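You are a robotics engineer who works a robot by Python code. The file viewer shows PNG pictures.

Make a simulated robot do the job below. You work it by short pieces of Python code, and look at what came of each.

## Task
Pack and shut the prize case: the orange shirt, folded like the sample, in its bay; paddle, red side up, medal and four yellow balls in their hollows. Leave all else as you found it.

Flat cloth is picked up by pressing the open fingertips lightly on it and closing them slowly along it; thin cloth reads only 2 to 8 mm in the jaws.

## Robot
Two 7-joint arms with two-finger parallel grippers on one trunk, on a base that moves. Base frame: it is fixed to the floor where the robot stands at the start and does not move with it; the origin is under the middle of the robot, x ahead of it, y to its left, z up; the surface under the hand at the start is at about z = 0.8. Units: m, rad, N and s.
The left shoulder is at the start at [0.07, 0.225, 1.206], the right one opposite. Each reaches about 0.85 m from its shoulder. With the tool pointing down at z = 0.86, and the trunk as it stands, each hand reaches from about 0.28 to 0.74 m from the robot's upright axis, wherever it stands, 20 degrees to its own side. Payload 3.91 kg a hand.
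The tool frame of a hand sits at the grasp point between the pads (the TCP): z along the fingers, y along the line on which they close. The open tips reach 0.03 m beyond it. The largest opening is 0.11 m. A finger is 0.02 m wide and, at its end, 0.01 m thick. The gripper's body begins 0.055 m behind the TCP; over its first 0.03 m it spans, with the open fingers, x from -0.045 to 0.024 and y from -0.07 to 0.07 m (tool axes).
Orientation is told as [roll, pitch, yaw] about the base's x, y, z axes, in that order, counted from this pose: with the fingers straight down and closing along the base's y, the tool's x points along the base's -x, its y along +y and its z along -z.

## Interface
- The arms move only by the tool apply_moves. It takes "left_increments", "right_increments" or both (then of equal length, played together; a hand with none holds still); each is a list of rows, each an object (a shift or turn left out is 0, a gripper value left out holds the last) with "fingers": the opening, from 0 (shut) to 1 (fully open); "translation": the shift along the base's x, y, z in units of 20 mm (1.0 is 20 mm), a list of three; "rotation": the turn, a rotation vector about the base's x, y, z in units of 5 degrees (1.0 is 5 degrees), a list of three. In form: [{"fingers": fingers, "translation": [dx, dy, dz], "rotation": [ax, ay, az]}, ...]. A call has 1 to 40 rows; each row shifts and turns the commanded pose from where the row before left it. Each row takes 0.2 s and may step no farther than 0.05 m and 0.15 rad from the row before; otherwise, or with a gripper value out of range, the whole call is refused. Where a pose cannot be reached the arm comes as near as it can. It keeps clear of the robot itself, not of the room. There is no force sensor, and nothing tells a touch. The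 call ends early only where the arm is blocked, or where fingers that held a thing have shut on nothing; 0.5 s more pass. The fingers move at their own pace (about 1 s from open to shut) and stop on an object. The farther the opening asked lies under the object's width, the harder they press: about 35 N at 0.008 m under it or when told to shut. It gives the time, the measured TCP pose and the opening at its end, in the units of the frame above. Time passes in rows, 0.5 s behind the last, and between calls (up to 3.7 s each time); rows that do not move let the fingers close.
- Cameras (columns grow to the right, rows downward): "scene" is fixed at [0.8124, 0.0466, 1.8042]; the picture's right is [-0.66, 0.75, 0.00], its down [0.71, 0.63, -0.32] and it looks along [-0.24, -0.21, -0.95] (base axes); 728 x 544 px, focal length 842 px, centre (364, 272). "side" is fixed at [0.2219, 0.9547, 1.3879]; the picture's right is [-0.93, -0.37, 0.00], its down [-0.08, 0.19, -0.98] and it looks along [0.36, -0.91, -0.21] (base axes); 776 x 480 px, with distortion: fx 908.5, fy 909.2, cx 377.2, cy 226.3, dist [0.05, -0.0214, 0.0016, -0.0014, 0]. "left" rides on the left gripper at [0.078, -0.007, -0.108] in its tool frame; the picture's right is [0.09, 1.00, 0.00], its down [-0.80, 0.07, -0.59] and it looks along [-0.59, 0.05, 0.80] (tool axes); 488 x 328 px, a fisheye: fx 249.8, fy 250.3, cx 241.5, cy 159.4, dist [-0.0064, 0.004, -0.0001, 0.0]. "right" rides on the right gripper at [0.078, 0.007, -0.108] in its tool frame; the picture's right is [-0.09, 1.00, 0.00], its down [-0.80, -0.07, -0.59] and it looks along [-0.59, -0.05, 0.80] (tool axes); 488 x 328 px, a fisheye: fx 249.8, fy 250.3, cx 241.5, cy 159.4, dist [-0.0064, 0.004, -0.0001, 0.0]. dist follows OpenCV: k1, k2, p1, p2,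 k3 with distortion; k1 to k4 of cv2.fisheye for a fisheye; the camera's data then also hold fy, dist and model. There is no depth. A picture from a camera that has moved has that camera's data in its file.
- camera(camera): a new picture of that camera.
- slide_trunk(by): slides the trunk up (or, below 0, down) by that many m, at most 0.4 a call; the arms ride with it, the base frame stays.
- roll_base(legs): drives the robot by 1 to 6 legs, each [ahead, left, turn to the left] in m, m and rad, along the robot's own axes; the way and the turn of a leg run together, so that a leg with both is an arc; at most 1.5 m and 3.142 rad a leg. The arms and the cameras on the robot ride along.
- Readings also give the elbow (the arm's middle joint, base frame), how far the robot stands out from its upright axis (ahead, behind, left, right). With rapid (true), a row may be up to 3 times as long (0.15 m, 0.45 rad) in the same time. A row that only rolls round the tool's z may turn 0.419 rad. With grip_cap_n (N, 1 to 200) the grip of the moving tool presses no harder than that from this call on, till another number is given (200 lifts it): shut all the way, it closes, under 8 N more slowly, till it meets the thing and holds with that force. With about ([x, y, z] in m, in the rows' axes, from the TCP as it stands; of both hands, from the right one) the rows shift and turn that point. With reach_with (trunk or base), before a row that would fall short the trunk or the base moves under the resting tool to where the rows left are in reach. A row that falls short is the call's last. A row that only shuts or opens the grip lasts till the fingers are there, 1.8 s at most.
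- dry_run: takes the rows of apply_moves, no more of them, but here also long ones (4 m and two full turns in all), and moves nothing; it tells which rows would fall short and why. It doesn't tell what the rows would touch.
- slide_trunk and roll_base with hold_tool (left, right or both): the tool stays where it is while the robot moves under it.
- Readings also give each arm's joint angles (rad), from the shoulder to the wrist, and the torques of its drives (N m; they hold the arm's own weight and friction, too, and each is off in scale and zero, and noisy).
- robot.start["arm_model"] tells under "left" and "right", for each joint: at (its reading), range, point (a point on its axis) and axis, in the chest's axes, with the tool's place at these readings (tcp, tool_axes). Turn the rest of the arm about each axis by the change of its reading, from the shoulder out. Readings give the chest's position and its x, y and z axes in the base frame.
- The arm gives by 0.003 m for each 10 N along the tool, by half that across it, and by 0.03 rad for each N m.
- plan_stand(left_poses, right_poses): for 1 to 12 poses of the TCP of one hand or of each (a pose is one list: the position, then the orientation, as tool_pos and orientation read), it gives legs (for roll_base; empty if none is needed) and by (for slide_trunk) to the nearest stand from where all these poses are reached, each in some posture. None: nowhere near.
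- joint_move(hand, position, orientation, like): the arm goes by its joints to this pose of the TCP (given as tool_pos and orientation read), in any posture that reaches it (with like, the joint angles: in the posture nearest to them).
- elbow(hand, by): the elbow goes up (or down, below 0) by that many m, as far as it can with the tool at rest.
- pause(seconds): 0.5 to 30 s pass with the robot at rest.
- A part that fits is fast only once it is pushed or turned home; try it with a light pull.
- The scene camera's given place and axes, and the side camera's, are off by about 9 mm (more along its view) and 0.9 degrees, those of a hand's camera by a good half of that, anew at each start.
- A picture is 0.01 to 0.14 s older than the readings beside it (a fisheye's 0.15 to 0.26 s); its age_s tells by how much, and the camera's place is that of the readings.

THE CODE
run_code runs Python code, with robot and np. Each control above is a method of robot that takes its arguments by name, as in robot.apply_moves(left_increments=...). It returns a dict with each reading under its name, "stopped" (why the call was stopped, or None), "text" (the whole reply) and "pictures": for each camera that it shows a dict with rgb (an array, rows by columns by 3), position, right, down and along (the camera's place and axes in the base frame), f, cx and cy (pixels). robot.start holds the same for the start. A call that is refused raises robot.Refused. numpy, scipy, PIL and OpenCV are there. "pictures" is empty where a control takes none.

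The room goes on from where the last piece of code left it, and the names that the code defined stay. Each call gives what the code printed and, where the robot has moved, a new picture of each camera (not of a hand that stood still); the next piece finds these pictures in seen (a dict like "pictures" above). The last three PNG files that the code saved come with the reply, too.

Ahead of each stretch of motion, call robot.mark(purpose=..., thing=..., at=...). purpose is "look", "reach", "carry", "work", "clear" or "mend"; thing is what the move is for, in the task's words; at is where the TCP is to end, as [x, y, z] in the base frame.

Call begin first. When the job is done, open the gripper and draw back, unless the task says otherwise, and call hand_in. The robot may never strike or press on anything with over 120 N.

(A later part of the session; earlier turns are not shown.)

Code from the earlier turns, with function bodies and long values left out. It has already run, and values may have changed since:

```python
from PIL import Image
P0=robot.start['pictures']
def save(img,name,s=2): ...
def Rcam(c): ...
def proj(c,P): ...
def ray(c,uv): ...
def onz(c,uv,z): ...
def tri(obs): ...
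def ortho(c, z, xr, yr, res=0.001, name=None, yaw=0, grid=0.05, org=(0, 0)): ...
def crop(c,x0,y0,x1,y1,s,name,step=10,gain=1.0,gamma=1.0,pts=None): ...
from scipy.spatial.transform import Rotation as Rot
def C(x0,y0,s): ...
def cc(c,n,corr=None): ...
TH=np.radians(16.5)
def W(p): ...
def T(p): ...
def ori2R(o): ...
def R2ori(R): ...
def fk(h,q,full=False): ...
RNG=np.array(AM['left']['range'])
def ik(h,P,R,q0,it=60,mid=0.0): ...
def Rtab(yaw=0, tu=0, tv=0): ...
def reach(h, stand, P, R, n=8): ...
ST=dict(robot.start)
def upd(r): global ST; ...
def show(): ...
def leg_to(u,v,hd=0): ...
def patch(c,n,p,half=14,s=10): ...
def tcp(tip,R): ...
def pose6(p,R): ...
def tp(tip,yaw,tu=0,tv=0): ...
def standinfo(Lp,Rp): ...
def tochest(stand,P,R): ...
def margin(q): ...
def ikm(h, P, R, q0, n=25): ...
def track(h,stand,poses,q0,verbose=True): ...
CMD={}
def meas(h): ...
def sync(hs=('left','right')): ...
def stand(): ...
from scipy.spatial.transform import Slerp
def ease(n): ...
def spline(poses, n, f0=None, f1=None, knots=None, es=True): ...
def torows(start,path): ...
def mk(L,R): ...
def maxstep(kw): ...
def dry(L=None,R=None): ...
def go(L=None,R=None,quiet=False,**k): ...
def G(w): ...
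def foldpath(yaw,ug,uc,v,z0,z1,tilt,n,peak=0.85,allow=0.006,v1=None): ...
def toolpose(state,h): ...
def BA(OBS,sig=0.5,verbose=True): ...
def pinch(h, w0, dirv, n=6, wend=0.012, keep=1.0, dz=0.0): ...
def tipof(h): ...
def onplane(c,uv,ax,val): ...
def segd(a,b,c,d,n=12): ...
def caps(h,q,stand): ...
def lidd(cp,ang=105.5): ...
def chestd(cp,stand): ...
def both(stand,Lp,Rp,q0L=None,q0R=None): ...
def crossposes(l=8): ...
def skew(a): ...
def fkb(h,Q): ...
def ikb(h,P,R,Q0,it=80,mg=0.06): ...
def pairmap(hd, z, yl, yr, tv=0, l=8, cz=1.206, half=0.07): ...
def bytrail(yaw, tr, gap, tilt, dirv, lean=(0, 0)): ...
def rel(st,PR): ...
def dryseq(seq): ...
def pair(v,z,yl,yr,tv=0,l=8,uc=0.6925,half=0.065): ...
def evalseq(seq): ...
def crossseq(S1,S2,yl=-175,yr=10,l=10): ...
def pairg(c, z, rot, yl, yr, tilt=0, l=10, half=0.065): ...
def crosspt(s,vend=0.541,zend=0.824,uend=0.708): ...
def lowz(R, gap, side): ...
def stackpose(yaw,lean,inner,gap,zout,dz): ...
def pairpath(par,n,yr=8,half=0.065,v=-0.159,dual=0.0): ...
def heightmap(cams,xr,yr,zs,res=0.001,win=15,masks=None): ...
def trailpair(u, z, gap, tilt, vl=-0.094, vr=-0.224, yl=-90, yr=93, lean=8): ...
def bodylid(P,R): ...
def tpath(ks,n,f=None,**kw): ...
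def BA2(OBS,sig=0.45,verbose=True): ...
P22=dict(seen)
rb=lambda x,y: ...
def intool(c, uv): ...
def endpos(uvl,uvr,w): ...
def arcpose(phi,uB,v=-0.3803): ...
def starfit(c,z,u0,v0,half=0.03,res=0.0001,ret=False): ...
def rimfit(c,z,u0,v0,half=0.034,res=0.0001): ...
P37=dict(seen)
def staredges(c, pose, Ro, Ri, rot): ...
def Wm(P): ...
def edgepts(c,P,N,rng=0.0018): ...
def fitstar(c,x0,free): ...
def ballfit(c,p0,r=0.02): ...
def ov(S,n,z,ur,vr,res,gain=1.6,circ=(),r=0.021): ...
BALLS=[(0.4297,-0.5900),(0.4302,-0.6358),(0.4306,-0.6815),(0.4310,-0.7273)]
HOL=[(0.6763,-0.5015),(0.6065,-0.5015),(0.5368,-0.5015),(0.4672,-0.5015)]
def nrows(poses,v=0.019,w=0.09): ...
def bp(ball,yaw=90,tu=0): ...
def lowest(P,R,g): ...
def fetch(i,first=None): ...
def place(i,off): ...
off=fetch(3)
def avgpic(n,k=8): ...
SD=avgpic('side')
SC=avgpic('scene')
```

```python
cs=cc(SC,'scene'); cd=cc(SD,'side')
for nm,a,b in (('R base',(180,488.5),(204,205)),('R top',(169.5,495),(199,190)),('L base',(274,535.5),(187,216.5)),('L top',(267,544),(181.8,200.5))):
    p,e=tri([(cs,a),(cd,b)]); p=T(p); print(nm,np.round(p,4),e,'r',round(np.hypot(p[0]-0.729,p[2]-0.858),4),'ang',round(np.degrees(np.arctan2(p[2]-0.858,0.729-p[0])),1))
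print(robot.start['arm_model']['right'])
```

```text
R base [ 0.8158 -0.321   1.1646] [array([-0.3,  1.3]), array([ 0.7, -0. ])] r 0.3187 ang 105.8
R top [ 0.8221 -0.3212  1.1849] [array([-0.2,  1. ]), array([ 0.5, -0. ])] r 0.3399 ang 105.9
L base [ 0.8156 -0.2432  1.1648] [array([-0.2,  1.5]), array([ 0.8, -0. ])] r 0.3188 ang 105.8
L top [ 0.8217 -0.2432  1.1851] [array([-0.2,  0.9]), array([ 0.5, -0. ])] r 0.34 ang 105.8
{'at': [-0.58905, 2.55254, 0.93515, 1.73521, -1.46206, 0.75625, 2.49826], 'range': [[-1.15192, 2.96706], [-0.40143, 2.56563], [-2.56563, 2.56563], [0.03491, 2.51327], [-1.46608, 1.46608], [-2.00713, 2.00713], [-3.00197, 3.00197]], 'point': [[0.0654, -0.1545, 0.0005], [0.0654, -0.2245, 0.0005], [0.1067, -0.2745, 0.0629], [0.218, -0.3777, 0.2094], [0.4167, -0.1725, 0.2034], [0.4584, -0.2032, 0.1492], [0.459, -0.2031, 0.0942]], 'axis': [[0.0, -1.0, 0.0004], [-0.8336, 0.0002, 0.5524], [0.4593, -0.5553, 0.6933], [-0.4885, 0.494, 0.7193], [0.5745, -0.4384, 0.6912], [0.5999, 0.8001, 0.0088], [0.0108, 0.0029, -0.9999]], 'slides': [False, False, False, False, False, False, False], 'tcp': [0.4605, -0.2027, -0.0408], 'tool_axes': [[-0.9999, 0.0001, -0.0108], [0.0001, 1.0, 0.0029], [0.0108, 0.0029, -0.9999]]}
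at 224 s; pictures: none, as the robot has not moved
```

```python
HG=np.array([0.729,0,0.857])
def lidR(p,beta,sgn=1):
    p,b=np.radians([p,beta]); f=np.array([np.cos(p),0,-np.sin(p)]); y=np.array([np.sin(p),0,np.cos(p)])
    z=np.cos(b)*f+np.sin(b)*np.array([0,1,0]); y=-y*sgn
    return np.stack([np.cross(y,z),y,z],1)
print(np.round(lidR(90,0)-Rtab(90),3).tolist())
def lidpose(th,p,beta,rM=0.33,h=0.012,v=-0.29,sgn=1,dn=0.0):
    t=np.radians(th); er=np.array([-np.cos(t),0,np.sin(t)]); n=np.array([np.sin(t),0,np.cos(t)])
    R=lidR(p,beta,sgn); f=np.array([np.cos(np.radians(p)),0,-np.sin(np.radians(p))])
    tip=HG+rM*er+dn*n+[0,v,0]+h*f
    return tip-0.03*R[:,2],R
st=stand(); print(st)
import itertools
res=[]
for hnd,sg in (('right',1),('left',-1)):
  for p0,p1,b0,b1 in itertools.product((55,70),(30,45),(0,25),(0,25,45)):
    q=np.array(ST[hnd+'_joint angles']); ths=np.linspace(105.8,0,9); E=[];M=[];C=[]
    for k,th in enumerate(ths):
        s=k/8; P,R=lidpose(th,p0+(p1-p0)*s,sg*(b0+(b1-b0)*s),sgn=sg,v=-0.282-0.01*sg)
        q,e=ikm(hnd,*tochest(st,P,R),q); E.append(e); M.append(margin(q)); C.append(chestd(caps(hnd,q,st),st)[0])
    print(hnd,p0,p1,b0,b1,'err',np.round(E,3),'m',round(min(M),2),'chest',min(C))
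```

```text
[[0.0, 0.0, 0.0], [0.0, -0.0, 0.0], [0.0, -0.0, 0.0]]
(np.float64(0.10069149238258478), np.float64(-0.1857470413270905), np.float64(-0.4571817363369491), 1.312)
right 55 30 0 0 err [0.    0.    0.    0.    0.    0.017 0.027 0.055 0.087] m 0.02 chest -0.044
right 55 30 0 25 err [0.    0.    0.    0.    0.008 0.04  0.013 0.004 0.027] m 0.02 chest -0.026
right 55 30 0 45 err [0.    0.    0.    0.    0.006 0.026 0.    0.    0.   ] m 0.02 chest 0.01
right 55 30 25 0 err [0.    0.    0.    0.    0.008 0.033 0.027 0.054 0.087] m 0.02 chest -0.044
right 55 30 25 25 err [0.    0.    0.    0.    0.004 0.031 0.015 0.    0.   ] m 0.02 chest -0.025
right 55 30 25 45 err [0.    0.    0.    0.    0.001 0.007 0.    0.    0.   ] m 0.02 chest 0.076
right 55 45 0 0 err [0.    0.    0.    0.    0.    0.012 0.007 0.017 0.049] m 0.02 chest -0.048
right 55 45 0 25 err [0.   0.   0.   0.   0.   0.03 0.03 0.   0.  ] m 0.02 chest -0.013
right 55 45 0 45 err [0.    0.    0.    0.    0.    0.02  0.003 0.    0.   ] m 0.02 chest 0.018
right 55 45 25 0 err [0.    0.    0.    0.    0.    0.026 0.017 0.013 0.049] m 0.02 chest -0.048
right 55 45 25 25 err [0.    0.    0.    0.    0.    0.025 0.018 0.    0.   ] m 0.02 chest -0.016
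right 55 45 25 45 err [0.    0.    0.    0.    0.    0.004 0.    0.    0.   ] m 0.02 chest 0.086
right 70 30 0 0 err [0.    0.    0.    0.    0.    0.015 0.016 0.049 0.087] m 0.02 chest -0.045
right 70 30 0 25 err [0.    0.    0.    0.    0.    0.034 0.029 0.    0.   ] m 0.02 chest -0.033
right 70 30 0 45 err [0.    0.    0.    0.    0.    0.024 0.    0.    0.   ] m 0.02 chest -0.012
right 70 30 25 0 err [0.    0.    0.    0.    0.    0.03  0.018 0.048 0.087] m 0.02 chest -0.044
right 70 30 25 25 err [0.    0.    0.    0.    0.    0.028 0.018 0.    0.   ] m 0.02 chest -0.029
right 70 30 25 45 err [0.    0.    0.    0.    0.    0.006 0.    0.    0.   ] m 0.02 chest 0.079
right 70 45 0 0 err [0.    0.    0.    0.    0.    0.005 0.007 0.013 0.049] m 0.02 chest -0.048
right 70 45 0 25 err [0.    0.    0.    0.    0.    0.021 0.025 0.    0.   ] m 0.02 chest -0.012
right 70 45 0 45 err [0.    0.    0.    0.    0.    0.014 0.003 0.    0.   ] m 0.02 chest 0.054
right 70 45 25 0 err [0.    0.    0.    0.    0.    0.018 0.017 0.008 0.049] m 0.02 chest -0.048
right 70 45 25 25 err [0.    0.    0.    0.    0.    0.017 0.017 0.    0.   ] m 0.02 chest 0.005
right 70 45 25 45 err [0. 0. 0. 0. 0. 0. 0. 0. 0.] m 0.02 chest 0.085
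left 55 30 0 0 err [0.001 0.    0.    0.    0.    0.015 0.048 0.067 0.   ] m 0.02 chest -0.024
left 55 30 0 25 err [0.001 0.    0.    0.    0.    0.    0.016 0.    0.   ] m 0.02 chest -0.038
left 55 30 0 45 err [0.001 0.    0.    0.    0.    0.    0.    0.009 0.05 ] m 0.02 chest -0.02
left 55 30 25 0 err [0.    0.    0.    0.    0.    0.    0.037 0.061 0.   ] m 0.02 chest -0.03
left 55 30 25 25 err [0.    0.    0.    0.    0.    0.    0.006 0.    0.   ] m 0.02 chest -0.04
left 55 30 25 45 err [0. 0. 0. 0. 0. 0. 0. 0. 0.] m 0.13 chest -0.031
left 55 45 0 0 err [0.001 0.    0.    0.    0.    0.    0.019 0.034 0.029] m 0.02 chest -0.022
left 55 45 0 25 err [0.001 0.    0.    0.    0.    0.    0.    0.    0.   ] m 0.02 chest -0.019
left 55 45 0 45 err [0.001 0.    0.    0.    0.    0.    0.    0.    0.   ] m 0.02 chest -0.009
left 55 45 25 0 err [0.    0.    0.    0.    0.    0.    0.007 0.028 0.029] m 0.02 chest -0.031
left 55 45 25 25 err [0. 0. 0. 0. 0. 0. 0. 0. 0.] m 0.05 chest 0.003
left 55 45 25 45 err [0. 0. 0. 0. 0. 0. 0. 0. 0.] m 0.17 chest -0.003
left 70 30 0 0 err [0.026 0.    0.    0.    0.    0.001 0.038 0.062 0.   ] m 0.02 chest -0.024
left 70 30 0 25 err [0.026 0.    0.    0.    0.    0.    0.006 0.02  0.   ] m 0.02 chest -0.045
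left 70 30 0 45 err [0.026 0.    0.    0.    0.    0.    0.    0.016 0.05 ] m 0.02 chest -0.021
left 70 30 25 0 err [0.    0.    0.    0.    0.    0.    0.027 0.056 0.   ] m 0.02 chest -0.031
left 70 30 25 25 err [0. 0. 0. 0. 0. 0. 0. 0. 0.] m 0.08 chest -0.034
left 70 30 25 45 err [0. 0. 0. 0. 0. 0. 0. 0. 0.] m 0.15 chest -0.019
left 70 45 0 0 err [0.026 0.    0.    0.    0.    0.    0.01  0.029 0.029] m 0.02 chest -0.021
left 70 45 0 25 err [0.026 0.    0.    0.    0.    0.    0.    0.    0.   ] m 0.02 chest -0.003
left 70 45 0 45 err [0.026 0.    0.    0.    0.    0.    0.    0.    0.   ] m 0.02 chest -0.01
left 70 45 25 0 err [0.    0.    0.    0.    0.    0.    0.    0.023 0.029] m 0.02 chest -0.027
left 70 45 25 25 err [0. 0. 0. 0. 0. 0. 0. 0. 0.] m 0.05 chest 0.004
left 70 45 25 45 err [0. 0. 0. 0. 0. 0. 0. 0. 0.] m 0.18 chest -0.003
at 224 s; pictures: none, as the robot has not moved
```

```python
out=[]
for dz in (0,0.09):
  s_=(st[0],st[1],st[2],st[3]+dz)
  for p0,p1,b0,b1 in itertools.product((70,85),(30,45),(30,50),(40,55)):
    q=np.array(ST['right_joint angles']); ths=np.linspace(105.8,0,11); E=[];M=[];C=[];Q=[]
    for k,th in enumerate(ths):
        s=k/10; P,R=lidpose(th,p0+(p1-p0)*s,(b0+(b1-b0)*s),v=-0.292)
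        q,e=ikm('right',*tochest(s_,P,R),q); E.append(e); M.append(margin(q)); C.append(chestd(caps('right',q,s_),s_)[0]); Q.append(q)
    Q=np.array(Q); mm=np.minimum(Q-RNG[:,0],RNG[:,1]-Q).min(0)
    print(dz,p0,p1,b0,b1,'err',round(max(E),3),'m',np.round(mm,2),'chest',min(C),'maxstep',round(np.abs(np.diff(Q,axis=0)).max(),2))
```

```text
0 70 30 30 40 err 0.006 m [0.3  0.36 0.6  0.02 0.02 1.35 2.12] chest 0.034 maxstep 1.22
0 70 30 30 55 err 0.0 m [0.36 0.78 0.6  0.06 0.37 1.35 2.23] chest 0.101 maxstep 1.23
0 70 30 50 40 err 0.003 m [0.77 0.88 0.66 0.02 0.65 1.08 2.3 ] chest 0.082 maxstep 0.82
0 70 30 50 55 err 0.0 m [1.1  0.88 0.66 0.11 0.68 1.08 2.3 ] chest 0.112 maxstep 0.46
0 70 45 30 40 err 0.002 m [0.43 0.72 0.6  0.02 0.02 1.35 2.13] chest 0.078 maxstep 1.14
0 70 45 30 55 err 0.0 m [1.08 0.78 0.6  0.06 0.54 1.35 2.19] chest 0.1 maxstep 0.62
0 70 45 50 40 err 0.002 m [1.1  0.88 0.66 0.02 0.62 1.08 2.3 ] chest 0.09 maxstep 0.55
0 70 45 50 55 err 0.0 m [1.15 0.88 0.66 0.13 0.67 1.08 2.3 ] chest 0.11 maxstep 0.47
0 85 30 30 40 err 0.004 m [0.33 0.49 0.14 0.02 0.02 0.74 2.02] chest 0.07 maxstep 1.24
0 85 30 30 55 err 0.0 m [0.99 0.49 0.14 0.04 0.51 0.74 2.02] chest 0.1 maxstep 0.73
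0 85 30 50 40 err 0.003 m [1.   0.69 0.37 0.02 0.59 0.71 1.89] chest 0.083 maxstep 0.62
0 85 30 50 55 err 0.0 m [1.09 0.69 0.37 0.12 0.63 0.71 1.89] chest 0.111 maxstep 0.59
0 85 45 30 40 err 0.0 m [0.47 0.49 0.14 0.02 0.07 0.74 2.02] chest 0.081 maxstep 1.13
0 85 45 30 55 err 0.0 m [0.45 0.49 0.14 0.1  0.51 0.74 2.02] chest 0.101 maxstep 1.28
0 85 45 50 40 err 0.0 m [0.46 0.69 0.37 0.06 0.37 0.71 1.89] chest 0.093 maxstep 1.18
0 85 45 50 55 err 0.0 m [1.14 0.69 0.37 0.14 0.62 0.71 1.89] chest 0.111 maxstep 0.52
0.09 70 30 30 40 err 0.0 m [0.95 0.81 0.72 0.13 0.61 1.5  2.28] chest 0.093 maxstep 0.56
0.09 70 30 30 55 err 0.0 m [1.07 0.81 0.72 0.21 0.59 1.43 2.31] chest 0.127 maxstep 0.46
0.09 70 30 50 40 err 0.0 m [0.95 0.85 0.7  0.2  0.72 1.13 2.27] chest 0.114 maxstep 0.48
0.09 70 30 50 55 err 0.0 m [1.06 0.85 0.7  0.31 0.74 1.13 2.3 ] chest 0.144 maxstep 0.47
0.09 70 45 30 40 err 0.0 m [1.09 0.81 0.72 0.15 0.59 1.5  2.29] chest 0.102 maxstep 0.51
0.09 70 45 30 55 err 0.0 m [1.14 0.81 0.72 0.23 0.6  1.5  2.34] chest 0.138 maxstep 0.48
0.09 70 45 50 40 err 0.0 m [1.05 0.85 0.7  0.22 0.71 1.13 2.39] chest 0.115 maxstep 0.46
0.09 70 45 50 55 err 0.0 m [1.14 0.85 0.7  0.32 0.73 1.13 2.39] chest 0.149 maxstep 0.44
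0.09 85 30 30 40 err 0.0 m [0.95 0.51 0.21 0.14 0.53 0.88 2.08] chest 0.095 maxstep 0.62
0.09 85 30 30 55 err 0.0 m [1.05 0.51 0.21 0.22 0.54 0.88 2.08] chest 0.131 maxstep 0.62
0.09 85 30 50 40 err 0.0 m [0.95 0.66 0.37 0.21 0.68 0.75 1.9 ] chest 0.114 maxstep 0.58
0.09 85 30 50 55 err 0.0 m [1.08 0.66 0.37 0.31 0.7  0.75 1.9 ] chest 0.147 maxstep 0.57
0.09 85 45 30 40 err 0.0 m [1.07 0.51 0.21 0.18 0.53 0.88 2.08] chest 0.105 maxstep 0.6
0.09 85 45 30 55 err 0.0 m [1.15 0.51 0.21 0.25 0.55 0.88 2.08] chest 0.139 maxstep 0.6
0.09 85 45 50 40 err 0.0 m [1.09 0.66 0.37 0.24 0.64 0.75 1.9 ] chest 0.117 maxstep 0.55
0.09 85 45 50 55 err 0.0 m [1.16 0.66 0.37 0.33 0.66 0.75 1.9 ] chest 0.151 maxstep 0.56
at 224 s; pictures: none, as the robot has not moved
```

```python
robot.mark(purpose='clear',thing='yellow ball',at=W([0.467,-0.502,0.944]).tolist())
r=upd(robot.slide_trunk(by=0.09)); print(r['stopped']); sync(['left','right']); show()
```

```text
None
left T pos [ 0.5012 -0.0186  1.1644] ori [  0.   -3.9 -89.8] gap 0.016 q [2.185, 0.794, -2.189, 2.171, -1.14, 0.272, 1.321] elb [0.36 0.24 1.52]
right T pos [ 0.4668 -0.5022  0.9435] ori [ 0.1 -0.2 89.9] gap 0.0467 q [1.318, 1.168, -1.953, 1.881, -1.0, -0.272, 0.649] elb [ 0.3  -0.68  1.36]
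base [ 0.1007 -0.1857] -0.46 chest z 1.4012 t 225.5
at 226 s; pictures: scene, right, left, side
```

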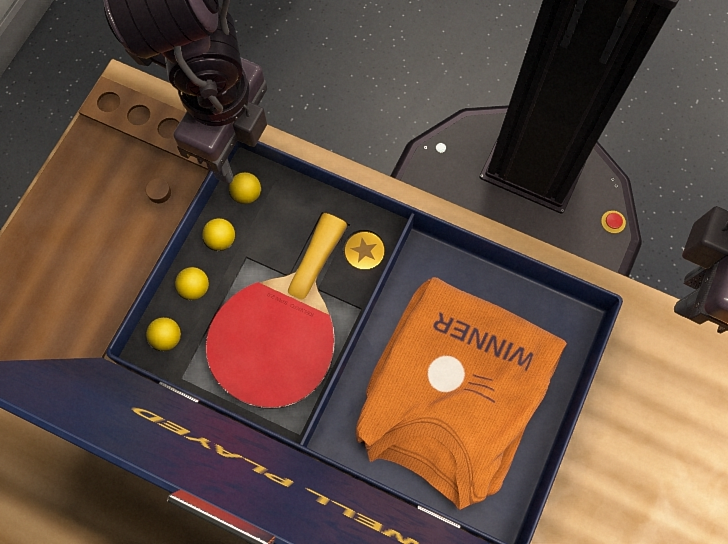

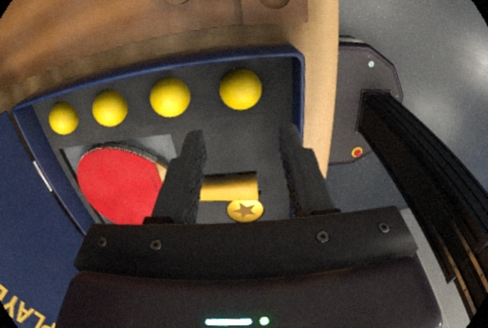

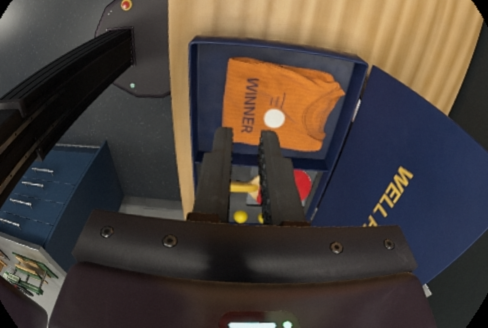

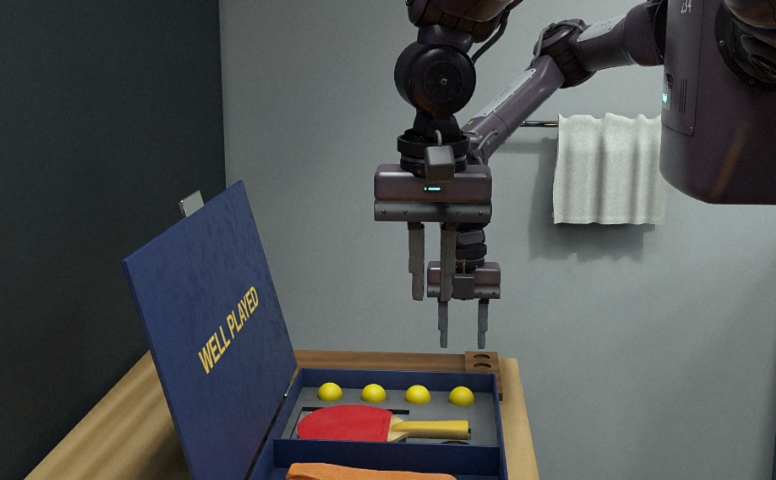

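```python
P53={n:avgpic(n,5) for n in ('scene','side','right','left')}
cs,cd,cr=[cc(P53[n],n) for n in ('scene','side','right')]
for hu,hv in HOL:
    obs=[]
    for c in (cs,cd,cr):
        f=ballfit(c,[hu,hv,0.827])
        if f: obs.append((c,f[0]))
    p,e=tri(obs); print('ball',np.round(T(p)*1000,1),len(obs),e)
ims=[ov(P53,n,0.819,(0.436,0.516),(-0.373,-0.293),0.00016,gain=1.1,circ=[(0.476,-0.3325)],r=0.025)[:500,:500] for n in ('right','scene')]
Image.fromarray(np.hstack(ims)).save('a.png')
ortho(cs,0.822,(0.38,0.76),(-0.58,0.0),res=0.0005,yaw=TH,grid=0,name='b.png')
crop(P53['side'],270,360,520,480,5,'c.png',gamma=0.7)
```

```text
ball [ 676.3 -500.7  826.8] 3 [array([ 0.6, -0.2]), array([0. , 0.2]), array([-0.7, -0.2])]
ball [ 606.5 -501.1  826.7] 3 [array([ 0.4, -0.1]), array([0.2, 0.2]), array([-0.8, -0.1])]
ball [ 536.4 -502.5  826.9] 3 [array([ 0.2, -0.3]), array([-0. ,  0.1]), array([-0.4, -0.1])]
ball [ 467.  -502.4  826. ] 3 [array([ 0., -0.]), array([ 0., -0.]), array([-0.1, -0. ])]
at 226 s; pictures: a.png, b.png, c.png
```

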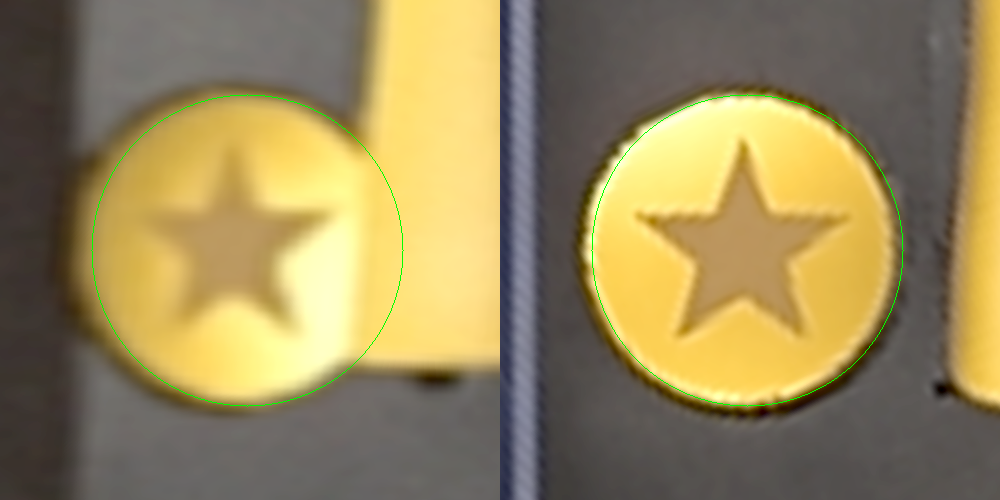

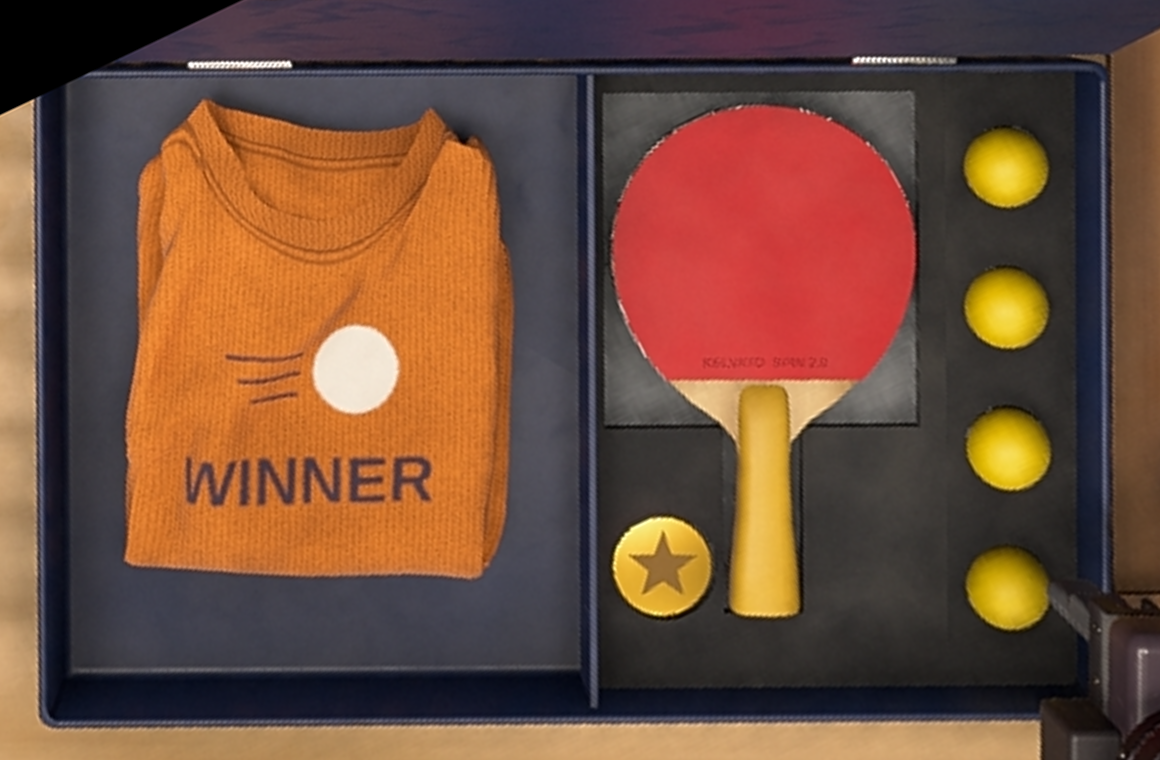

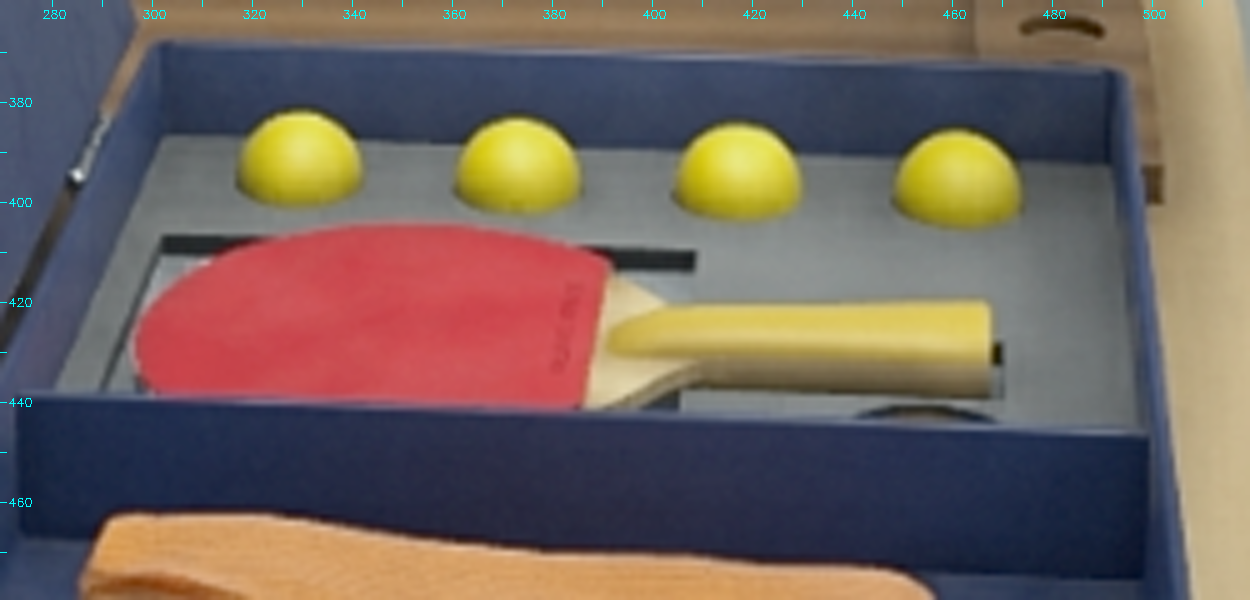

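```python
crop(P37['right'],60,0,290,170,5,'a.png',gamma=0.6,gain=1.2)
crop(P53['scene'],250,200,370,330,7,'b.png',gamma=0.7)
crop(P53['side'],370,400,480,450,10,'c.png',gamma=0.7)
```

```text
at 226 s; pictures: a.png, b.png, c.png
```

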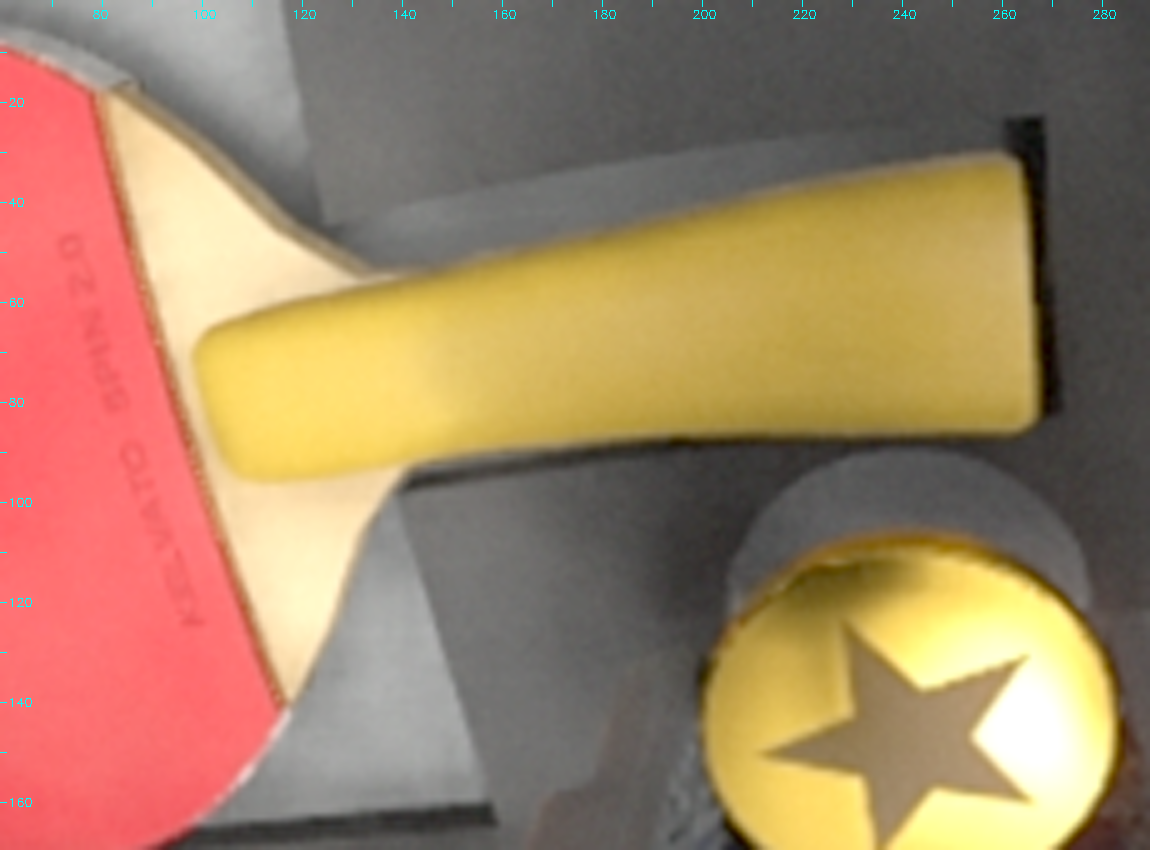

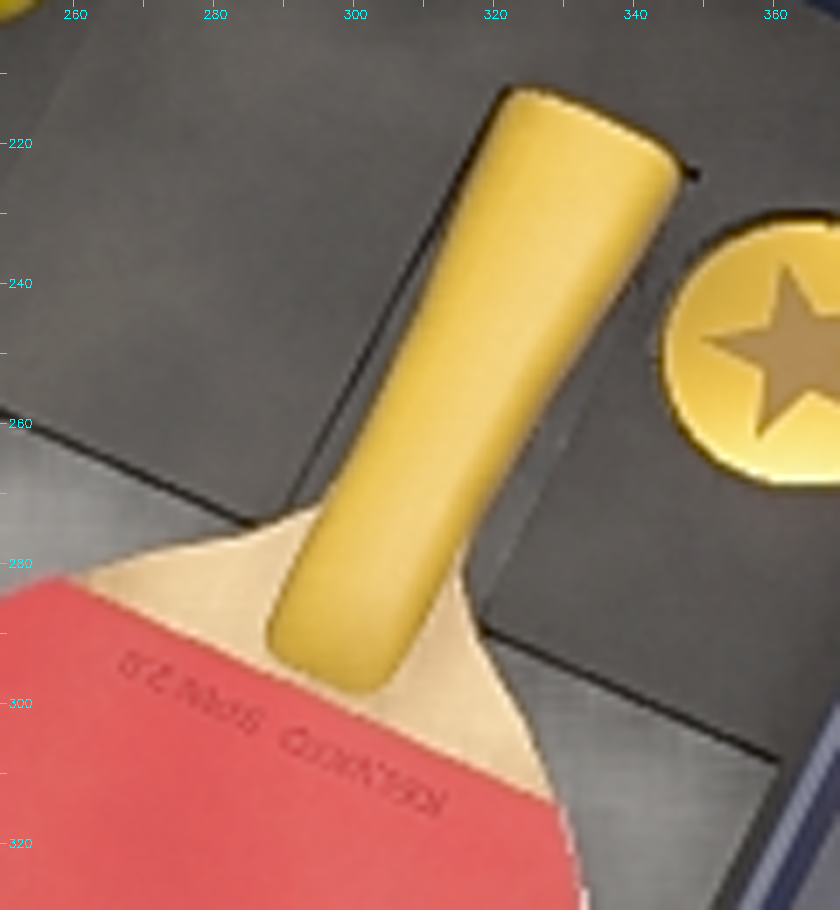

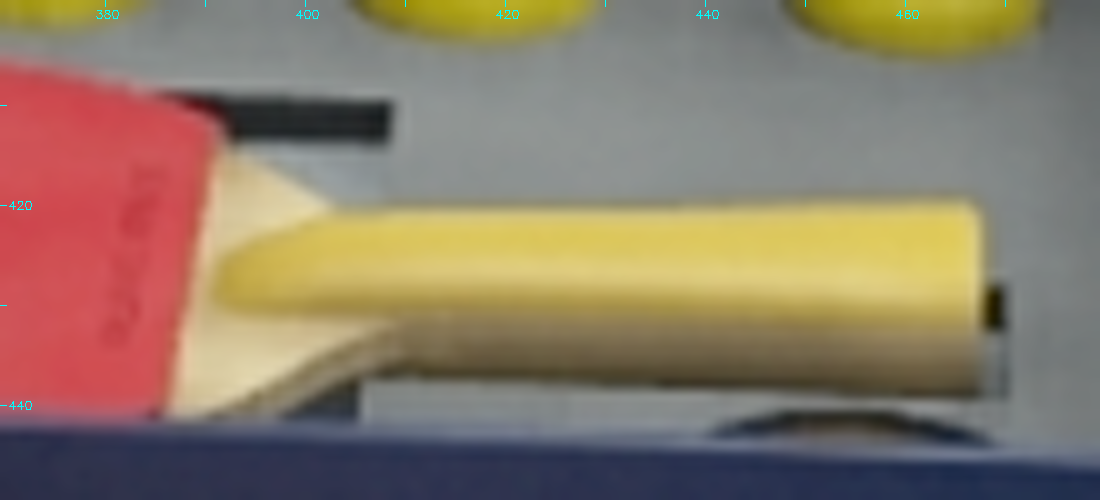

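```python
c37=cc(P37['right'],'right')
for nm,obs in (('rubber R',[(c37,(78,17.5)),(cs,(257.5,282)),(cd,(392,412.5))]),('rubber L',[(c37,(116.5,141.5)),(cs,(329,314.7))]),
               ('foam corner L',[(c37,(158.8,164.8)),(cs,(361.3,308))]),('slot end L',[(c37,(271.7,82.2)),(cs,(349.7,223.8)),(cd,(470,439.2))]),('slot end R',[(c37,(268,23)),(cd,(470,428))]),
               ('slot front L',[(c37,(140,98)),(cs,(317.5,289)),(cd,(405.4,437))])):
    p,e=tri(obs); print(nm,np.round(T(p)*1000,1),e)
crop(P22['right'],100,0,400,260,3.6,'a.png',gamma=0.7)
```

```text
rubber R [ 571.8 -428.9  829.1] [array([-0.1, -0.2]), array([ 0.2, -0.3]), array([-0.3,  0.1])]
rubber L [ 571.7 -332.7  828. ] [array([0.1, 0. ]), array([-0.,  0.])]
foam corner L [ 545.9 -302.4  820.8] [array([0.4, 0.3]), array([-0.3,  0.1])]
slot end L [ 454.  -362.5  822.3] [array([-0.4,  0.6]), array([-0.4,  0.2]), array([0.5, 0. ])]
slot end R [ 454.2 -401.4  821.6] [array([-0.3,  0. ]), array([ 0.1, -0. ])]
slot front L [ 546.3 -361.3  821.2] [array([-2. ,  0.8]), array([-0.2, -0.7]), array([0.5, 0.8])]
at 226 s; pictures: a.png
```

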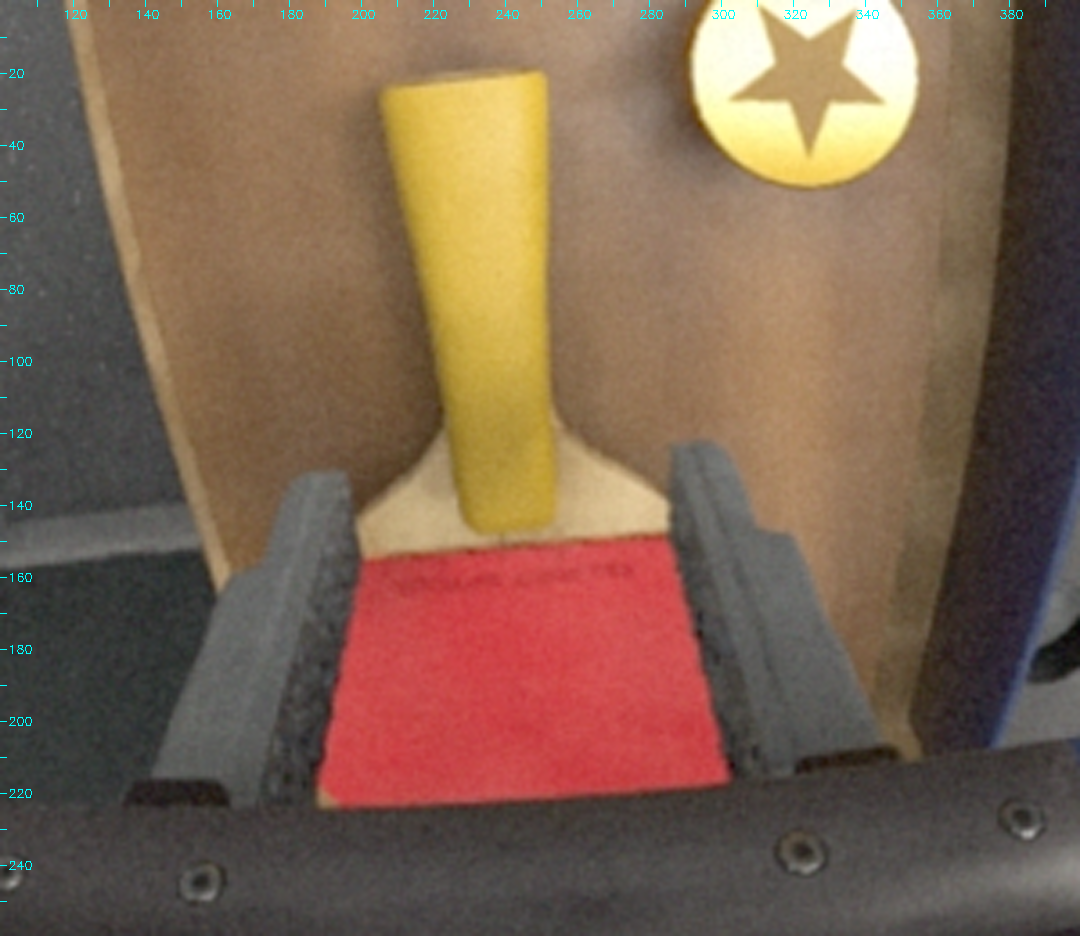

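```python
TH0=106.1; BETA=35
def sm(x): x=np.clip(x,0,1); return x*x*(3-2*x)
def arc(th,dn=0.0,out=0.0):
    p=28+(75-28)*th/TH0; s=sm((32-th)/24)
    return lidpose(th,p,BETA,rM=0.322+0.009*s+out,h=0.014-0.006*s,v=-0.272,dn=dn)
def handpts(P,R,g):
    F={}
    for nm,sg in (('a',1),('b',-1)):
        F[nm]=np.array([P+R@[x,sg*(g/2+y),z] for x in (-0.01,0,0.01) for y in (0,0.01) for z in np.linspace(0.03,-0.055,35)])
    B=[[x,y,z] for x in (-0.047,0.026) for y in np.linspace(-0.072,0.072,9) for z in (-0.055,-0.085,-0.11)]+[[-0.062,y,z] for y in (-0.02,0.02) for z in (-0.085,-0.125)]+[[0.1,y,z] for y in (-0.015,0.03) for z in (-0.1,-0.14)]
    F['body']=np.array([P+R@b for b in B]); return F
def boxd(X,lo,hi):
    d=np.maximum(np.maximum(np.array(lo)-X,X-np.array(hi)),-1e9); return (np.linalg.norm(np.clip(d,0,None),axis=1)+np.minimum(d.max(1),0)).min()
def clear(P,R,g,th):
    t=np.radians(th); er=np.array([-np.cos(t),0,np.sin(t)]); n=np.array([np.sin(t),0,np.cos(t)]); o={}
    for k,X in handpts(P,R,g).items():
        Y=np.stack([(X-HG)@er,X[:,1],(X-HG)@n],1)
        o[k]=round(min(boxd(Y,[0,-0.54,-0.003],[0.319,-0.022,0.003]),boxd(Y,[0.319,-0.321,-0.003],[0.340,-0.243,0.003]))*1000,1)
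    X=np.vstack(list(handpts(P,R,g).values()))
    o['case']=round(boxd(X,[0.411,-0.54,0.8],[0.729,-0.024,0.853])*1000,1); o['table']=round(boxd(X,[0.365,-0.77,0.7],[1.1,0.9,0.8])*1000,1)
    return o
for th in (TH0,95,80,60,40,25,15,8,4,0): print(th,clear(*arc(th),0.032,th))
g0=arc(TH0); pre=(g0[0]-0.06*g0[1][:,2],g0[1])
print('pre',np.round(pre[0],3),clear(*pre,0.055,TH0)); print([clear(g0[0]-d*g0[1][:,2],g0[1],0.055,TH0) for d in (0.04,0.02,0)])
mid=(np.array([0.60,-0.44,1.17]),Slerp([0,1],Rot.from_matrix([CMD['right'][1],pre[1]]))(0.55).as_matrix())
mid2=(pre[0]+[-0.06,-0.025,0.004],Slerp([0,1],Rot.from_matrix([CMD['right'][1],pre[1]]))(0.9).as_matrix())
ps=[CMD['right'],mid,mid2,pre]; Rp=spline(ps,nrows(ps,0.026),f1=G(0.055))
print([min(clear(p,R_,0.055,TH0).values()) for p,R_,f in Rp])
Lp=spline([CMD['left'],tp((0.36,0.15,1.15),-70)],12,f1=1.0)
print(maxstep(mk(Lp,Rp)))
d=dry(Lp,Rp)
d2=dry(Lp[-1:],[Rp[i] for i in (4,9,-1)]+[(*g0,None)]+[(*arc(th),None) for th in np.linspace(TH0,-1,22)[1:]])
```

```text
106.1 {'a': np.float64(0.5), 'b': np.float64(4.2), 'body': np.float64(32.4), 'case': np.float64(295.8), 'table': np.float64(340.6)}
95 {'a': np.float64(3.2), 'b': np.float64(5.7), 'body': np.float64(31.6), 'case': np.float64(297.5), 'table': np.float64(350.4)}
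80 {'a': np.float64(6.7), 'b': np.float64(8.0), 'body': np.float64(31.0), 'case': np.float64(291.8), 'table': np.float64(344.8)}
60 {'a': np.float64(11.1), 'b': np.float64(11.3), 'body': np.float64(30.8), 'case': np.float64(251.7), 'table': np.float64(304.7)}
40 {'a': np.float64(11.2), 'b': np.float64(11.0), 'body': np.float64(30.8), 'case': np.float64(178.7), 'table': np.float64(231.7)}
25 {'a': np.float64(9.2), 'b': np.float64(8.0), 'body': np.float64(33.1), 'case': np.float64(109.0), 'table': np.float64(162.0)}
15 {'a': np.float64(9.5), 'b': np.float64(7.0), 'body': np.float64(40.2), 'case': np.float64(59.3), 'table': np.float64(112.3)}
8 {'a': np.float64(9.7), 'b': np.float64(6.2), 'body': np.float64(42.8), 'case': np.float64(23.8), 'table': np.float64(73.7)}
4 {'a': np.float64(9.4), 'b': np.float64(5.4), 'body': np.float64(42.9), 'case': np.float64(10.4), 'table': np.float64(50.7)}
0 {'a': np.float64(9.1), 'b': np.float64(4.7), 'body': np.float64(42.9), 'case': np.float64(8.4), 'table': np.float64(27.6)}
pre [ 0.803 -0.324  1.224] {'a': np.float64(35.7), 'b': np.float64(22.1), 'body': np.float64(87.4), 'case': np.float64(335.2), 'table': np.float64(385.1)}
[{'a': np.float64(27.3), 'b': np.float64(15.7), 'body': np.float64(71.5), 'case': np.float64(320.1), 'table': np.float64(369.3)}, {'a': np.float64(18.8), 'b': np.float64(15.6), 'body': np.float64(52.1), 'case': np.float64(305.2), 'table': np.float64(353.4)}, {'a': np.float64(10.4), 'b': np.float64(15.6), 'body': np.float64(32.4), 'case': np.float64(290.5), 'table': np.float64(337.6)}]
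[np.float64(76.6), np.float64(95.9), np.float64(117.7), np.float64(141.3), np.float64(165.6), np.float64(190.1), np.float64(199.6), np.float64(190.3), np.float64(179.1), np.float64(166.3), np.float64(152.6), np.float64(135.1), np.float64(115.7), np.float64(95.0), np.float64(75.6), np.float64(59.5), np.float64(38.9), np.float64(24.6), np.float64(19.1), np.float64(22.1)]
{'left_increments': (np.float64(0.023), np.float64(0.036), 20), 'right_increments': (np.float64(0.032), np.float64(0.043), 20)}
left hand would fall short: row 9, 10, 11, 12 (row 9: joint 3, 4, 5 at its end (1 is at the shoulder); short by 0.02 m and 0.035 rad; the last pose is in reach with the trunk moved by -0.15 m; with reach_with the robot looks for a place from which the rows are in reach)
left hand would fall short: row 1, 2, 3, 4, 5, 6, 7, 8, 9, 10, 11, 12, 13, 14, 15, 16, 17, 18, 19, 20, 21, 22, 23, 24, 25 (row 1: joint 3, 4, 5 at its end (1 is at the shoulder); short by 0.068 m and 0.105 rad; the last pose is in reach with the trunk moved by -0.15 m; with reach_with the robot looks for a place from which the rows are in reach)
at 226 s; pictures: scene, side
```

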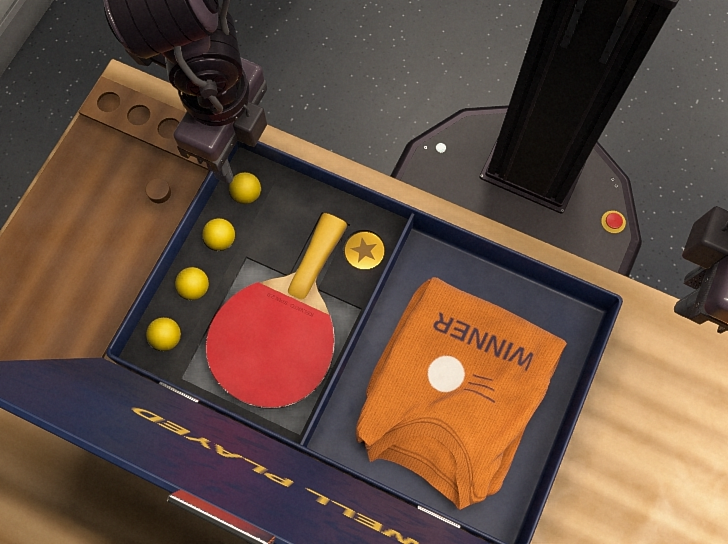

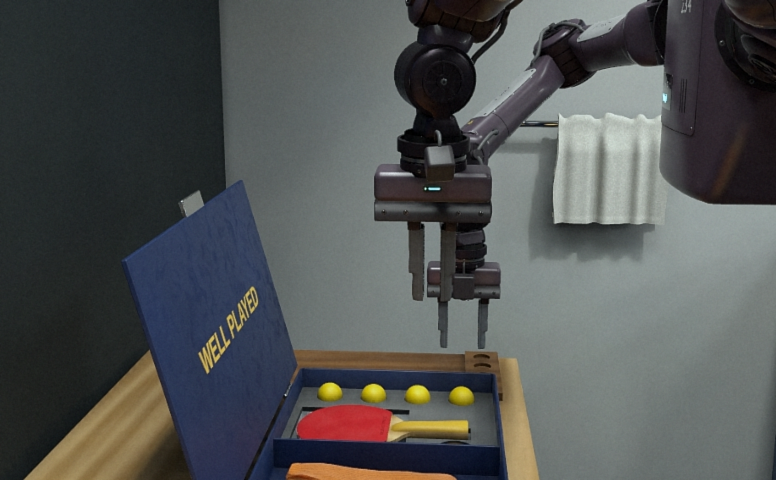

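```python
best=None
for tip,yaw,tu,tv in (((0.36,0.26,1.09),-60,5,5),((0.34,0.30,1.08),-50,5,8),((0.40,0.22,1.10),-70,5,0)):
    Lp=spline([CMD['left'],tp((0.47,0.10,1.125),-80,4,2),tp(tip,yaw,tu,tv)],16,f1=1.0)
    t=robot.dry_run(**mk(Lp,Rp))['text']; print(tip,t[:200])
    if 'every row' in t and best is None: best=Lp
Lp=best
d2=dry([Lp[5],Lp[10],Lp[-1]],[Rp[i] for i in (4,9,-1)]+[(*g0,None)]+[(*arc(th),None) for th in np.linspace(TH0,-1,22)[1:]])
```

```text
(0.36, 0.26, 1.09) left hand would fall short: row 9, 10, 11, 12, 13, 14, 15, 16 (row 9: joint 3, 5 at its end (1 is at the shoulder); short by 0.007 m and 0.017 rad; another posture of the arm reaches the last pose; wi
(0.34, 0.3, 1.08) left hand would fall short: row 8, 9, 10, 11, 12, 13, 14, 15, 16 (row 8: joint 3, 5 at its end (1 is at the shoulder); short by 0.01 m and 0.017 rad; another posture of the arm reaches the last pose; 
(0.4, 0.22, 1.1) left hand would fall short: row 11, 12, 13, 14, 15, 16 (row 11: joint 3, 5 at its end (1 is at the shoulder); short by 0.012 m and 0.017 rad; another posture of the arm reaches the last pose; with rea
Traceback (most recent call last):
  File "code143", line 8, in <module>
    d2=dry([Lp[5],Lp[10],Lp[-1]],[Rp[i] for i in (4,9,-1)]+[(*g0,None)]+[(*arc(th),None) for th in np.linspace(TH0,-1,22)[1:]])
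            ~~^^^
TypeError: 'NoneType' object is not subscriptable
at 226 s; pictures: scene, side
```

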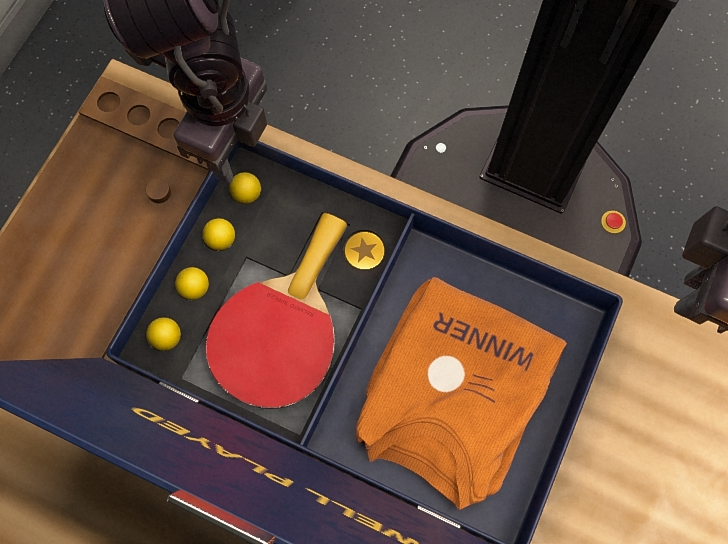

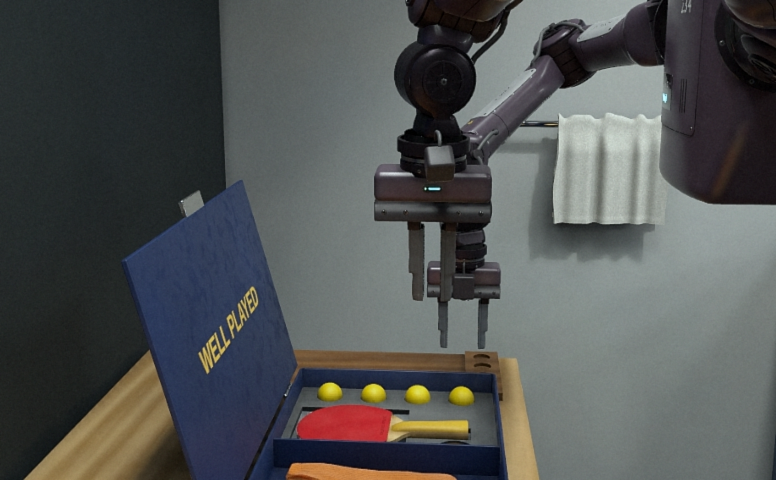

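```python
best=None
for tip,yaw,tu,tv in (((0.42,0.14,1.0),-80,15,0),((0.40,0.17,0.99),-75,12,0),((0.42,0.20,1.03),-75,20,10),((0.50,0.12,1.10),-85,15,5),((0.50,0.10,1.13),-90,8,0)):
    e=tp(tip,yaw,tu,tv); m=((CMD['left'][0]+e[0])/2+[0.01,0.015,0.015],Slerp([0,1],Rot.from_matrix([CMD['left'][1],e[1]]))(0.6).as_matrix())
    Lp=spline([CMD['left'],m,e],14,f1=1.0)
    t=robot.dry_run(**mk(Lp,Rp))['text']; print(tip,t[:200])
    if 'every row' in t and best is None: best=Lp
Lp=best
if Lp: d2=dry([Lp[5],Lp[10],Lp[-1]],[Rp[i] for i in (4,9,-1)]+[(*g0,None)]+[(*arc(th),None) for th in np.linspace(TH0,-1,22)[1:]])
```

```text
(0.42, 0.14, 1.0) every row is in reach
(0.4, 0.17, 0.99) every row is in reach
(0.42, 0.2, 1.03) every row is in reach
(0.5, 0.12, 1.1) every row is in reach
(0.5, 0.1, 1.13) every row is in reach
every row is in reach
at 226 s; pictures: scene, side
```

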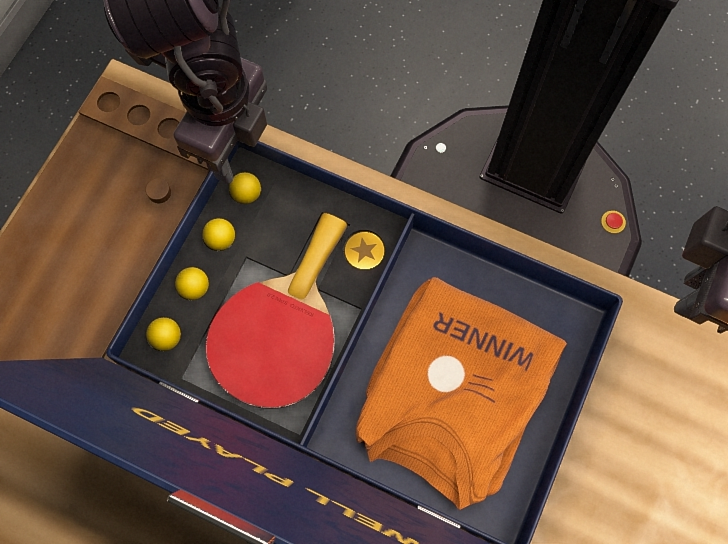

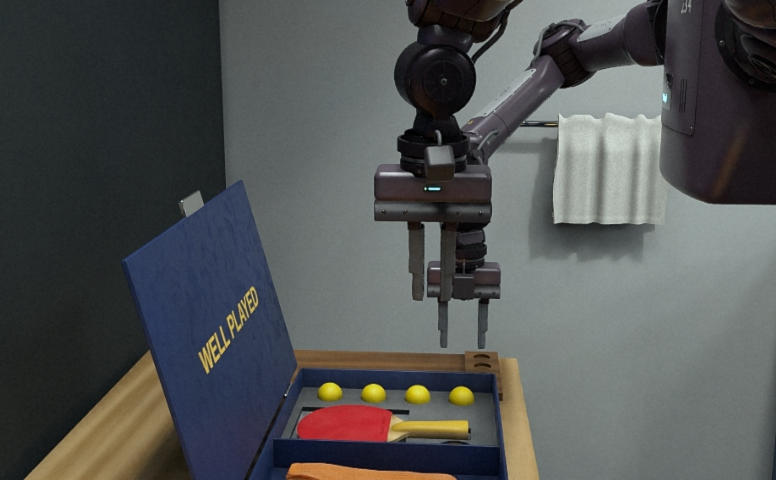

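```python
e=tp((0.50,0.11,1.13),-90,8,0)
Lp=spline([CMD['left'],e],10,f1=1.0)
d=dry(Lp,Rp)
if 'every row' in d['text']:
    robot.mark(purpose='reach',thing='prize case lid',at=W(g0[0]).tolist())
    r=go(Lp,Rp,grip_cap_n=200); print(r['stopped'])
```

```text
every row is in reach
left at [0.4948 0.1117 1.1597] err mm [-1.   1.7 -0. ] deg [-0.   0.1  0.2] gap 0.1098 q [2.321, 1.26, -2.32, 2.253, -1.333, 0.033, 0.939] tq [10.15, -5.47, 6.26, -0.86, -0.19, 0.14, 0.08]
right at [ 0.8031 -0.323   1.2233] err mm [ 0.3  0.6 -0.8] deg [-0.3 -0.2 -0.1] gap 0.0547 q [1.689, 0.442, -1.688, 0.826, -1.086, 0.578, 0.471] tq [22.08, -1.86, 6.73, -1.37, 0.83, 0.46, 0.01]
None
at 231 s; pictures: scene, right, left, side
```

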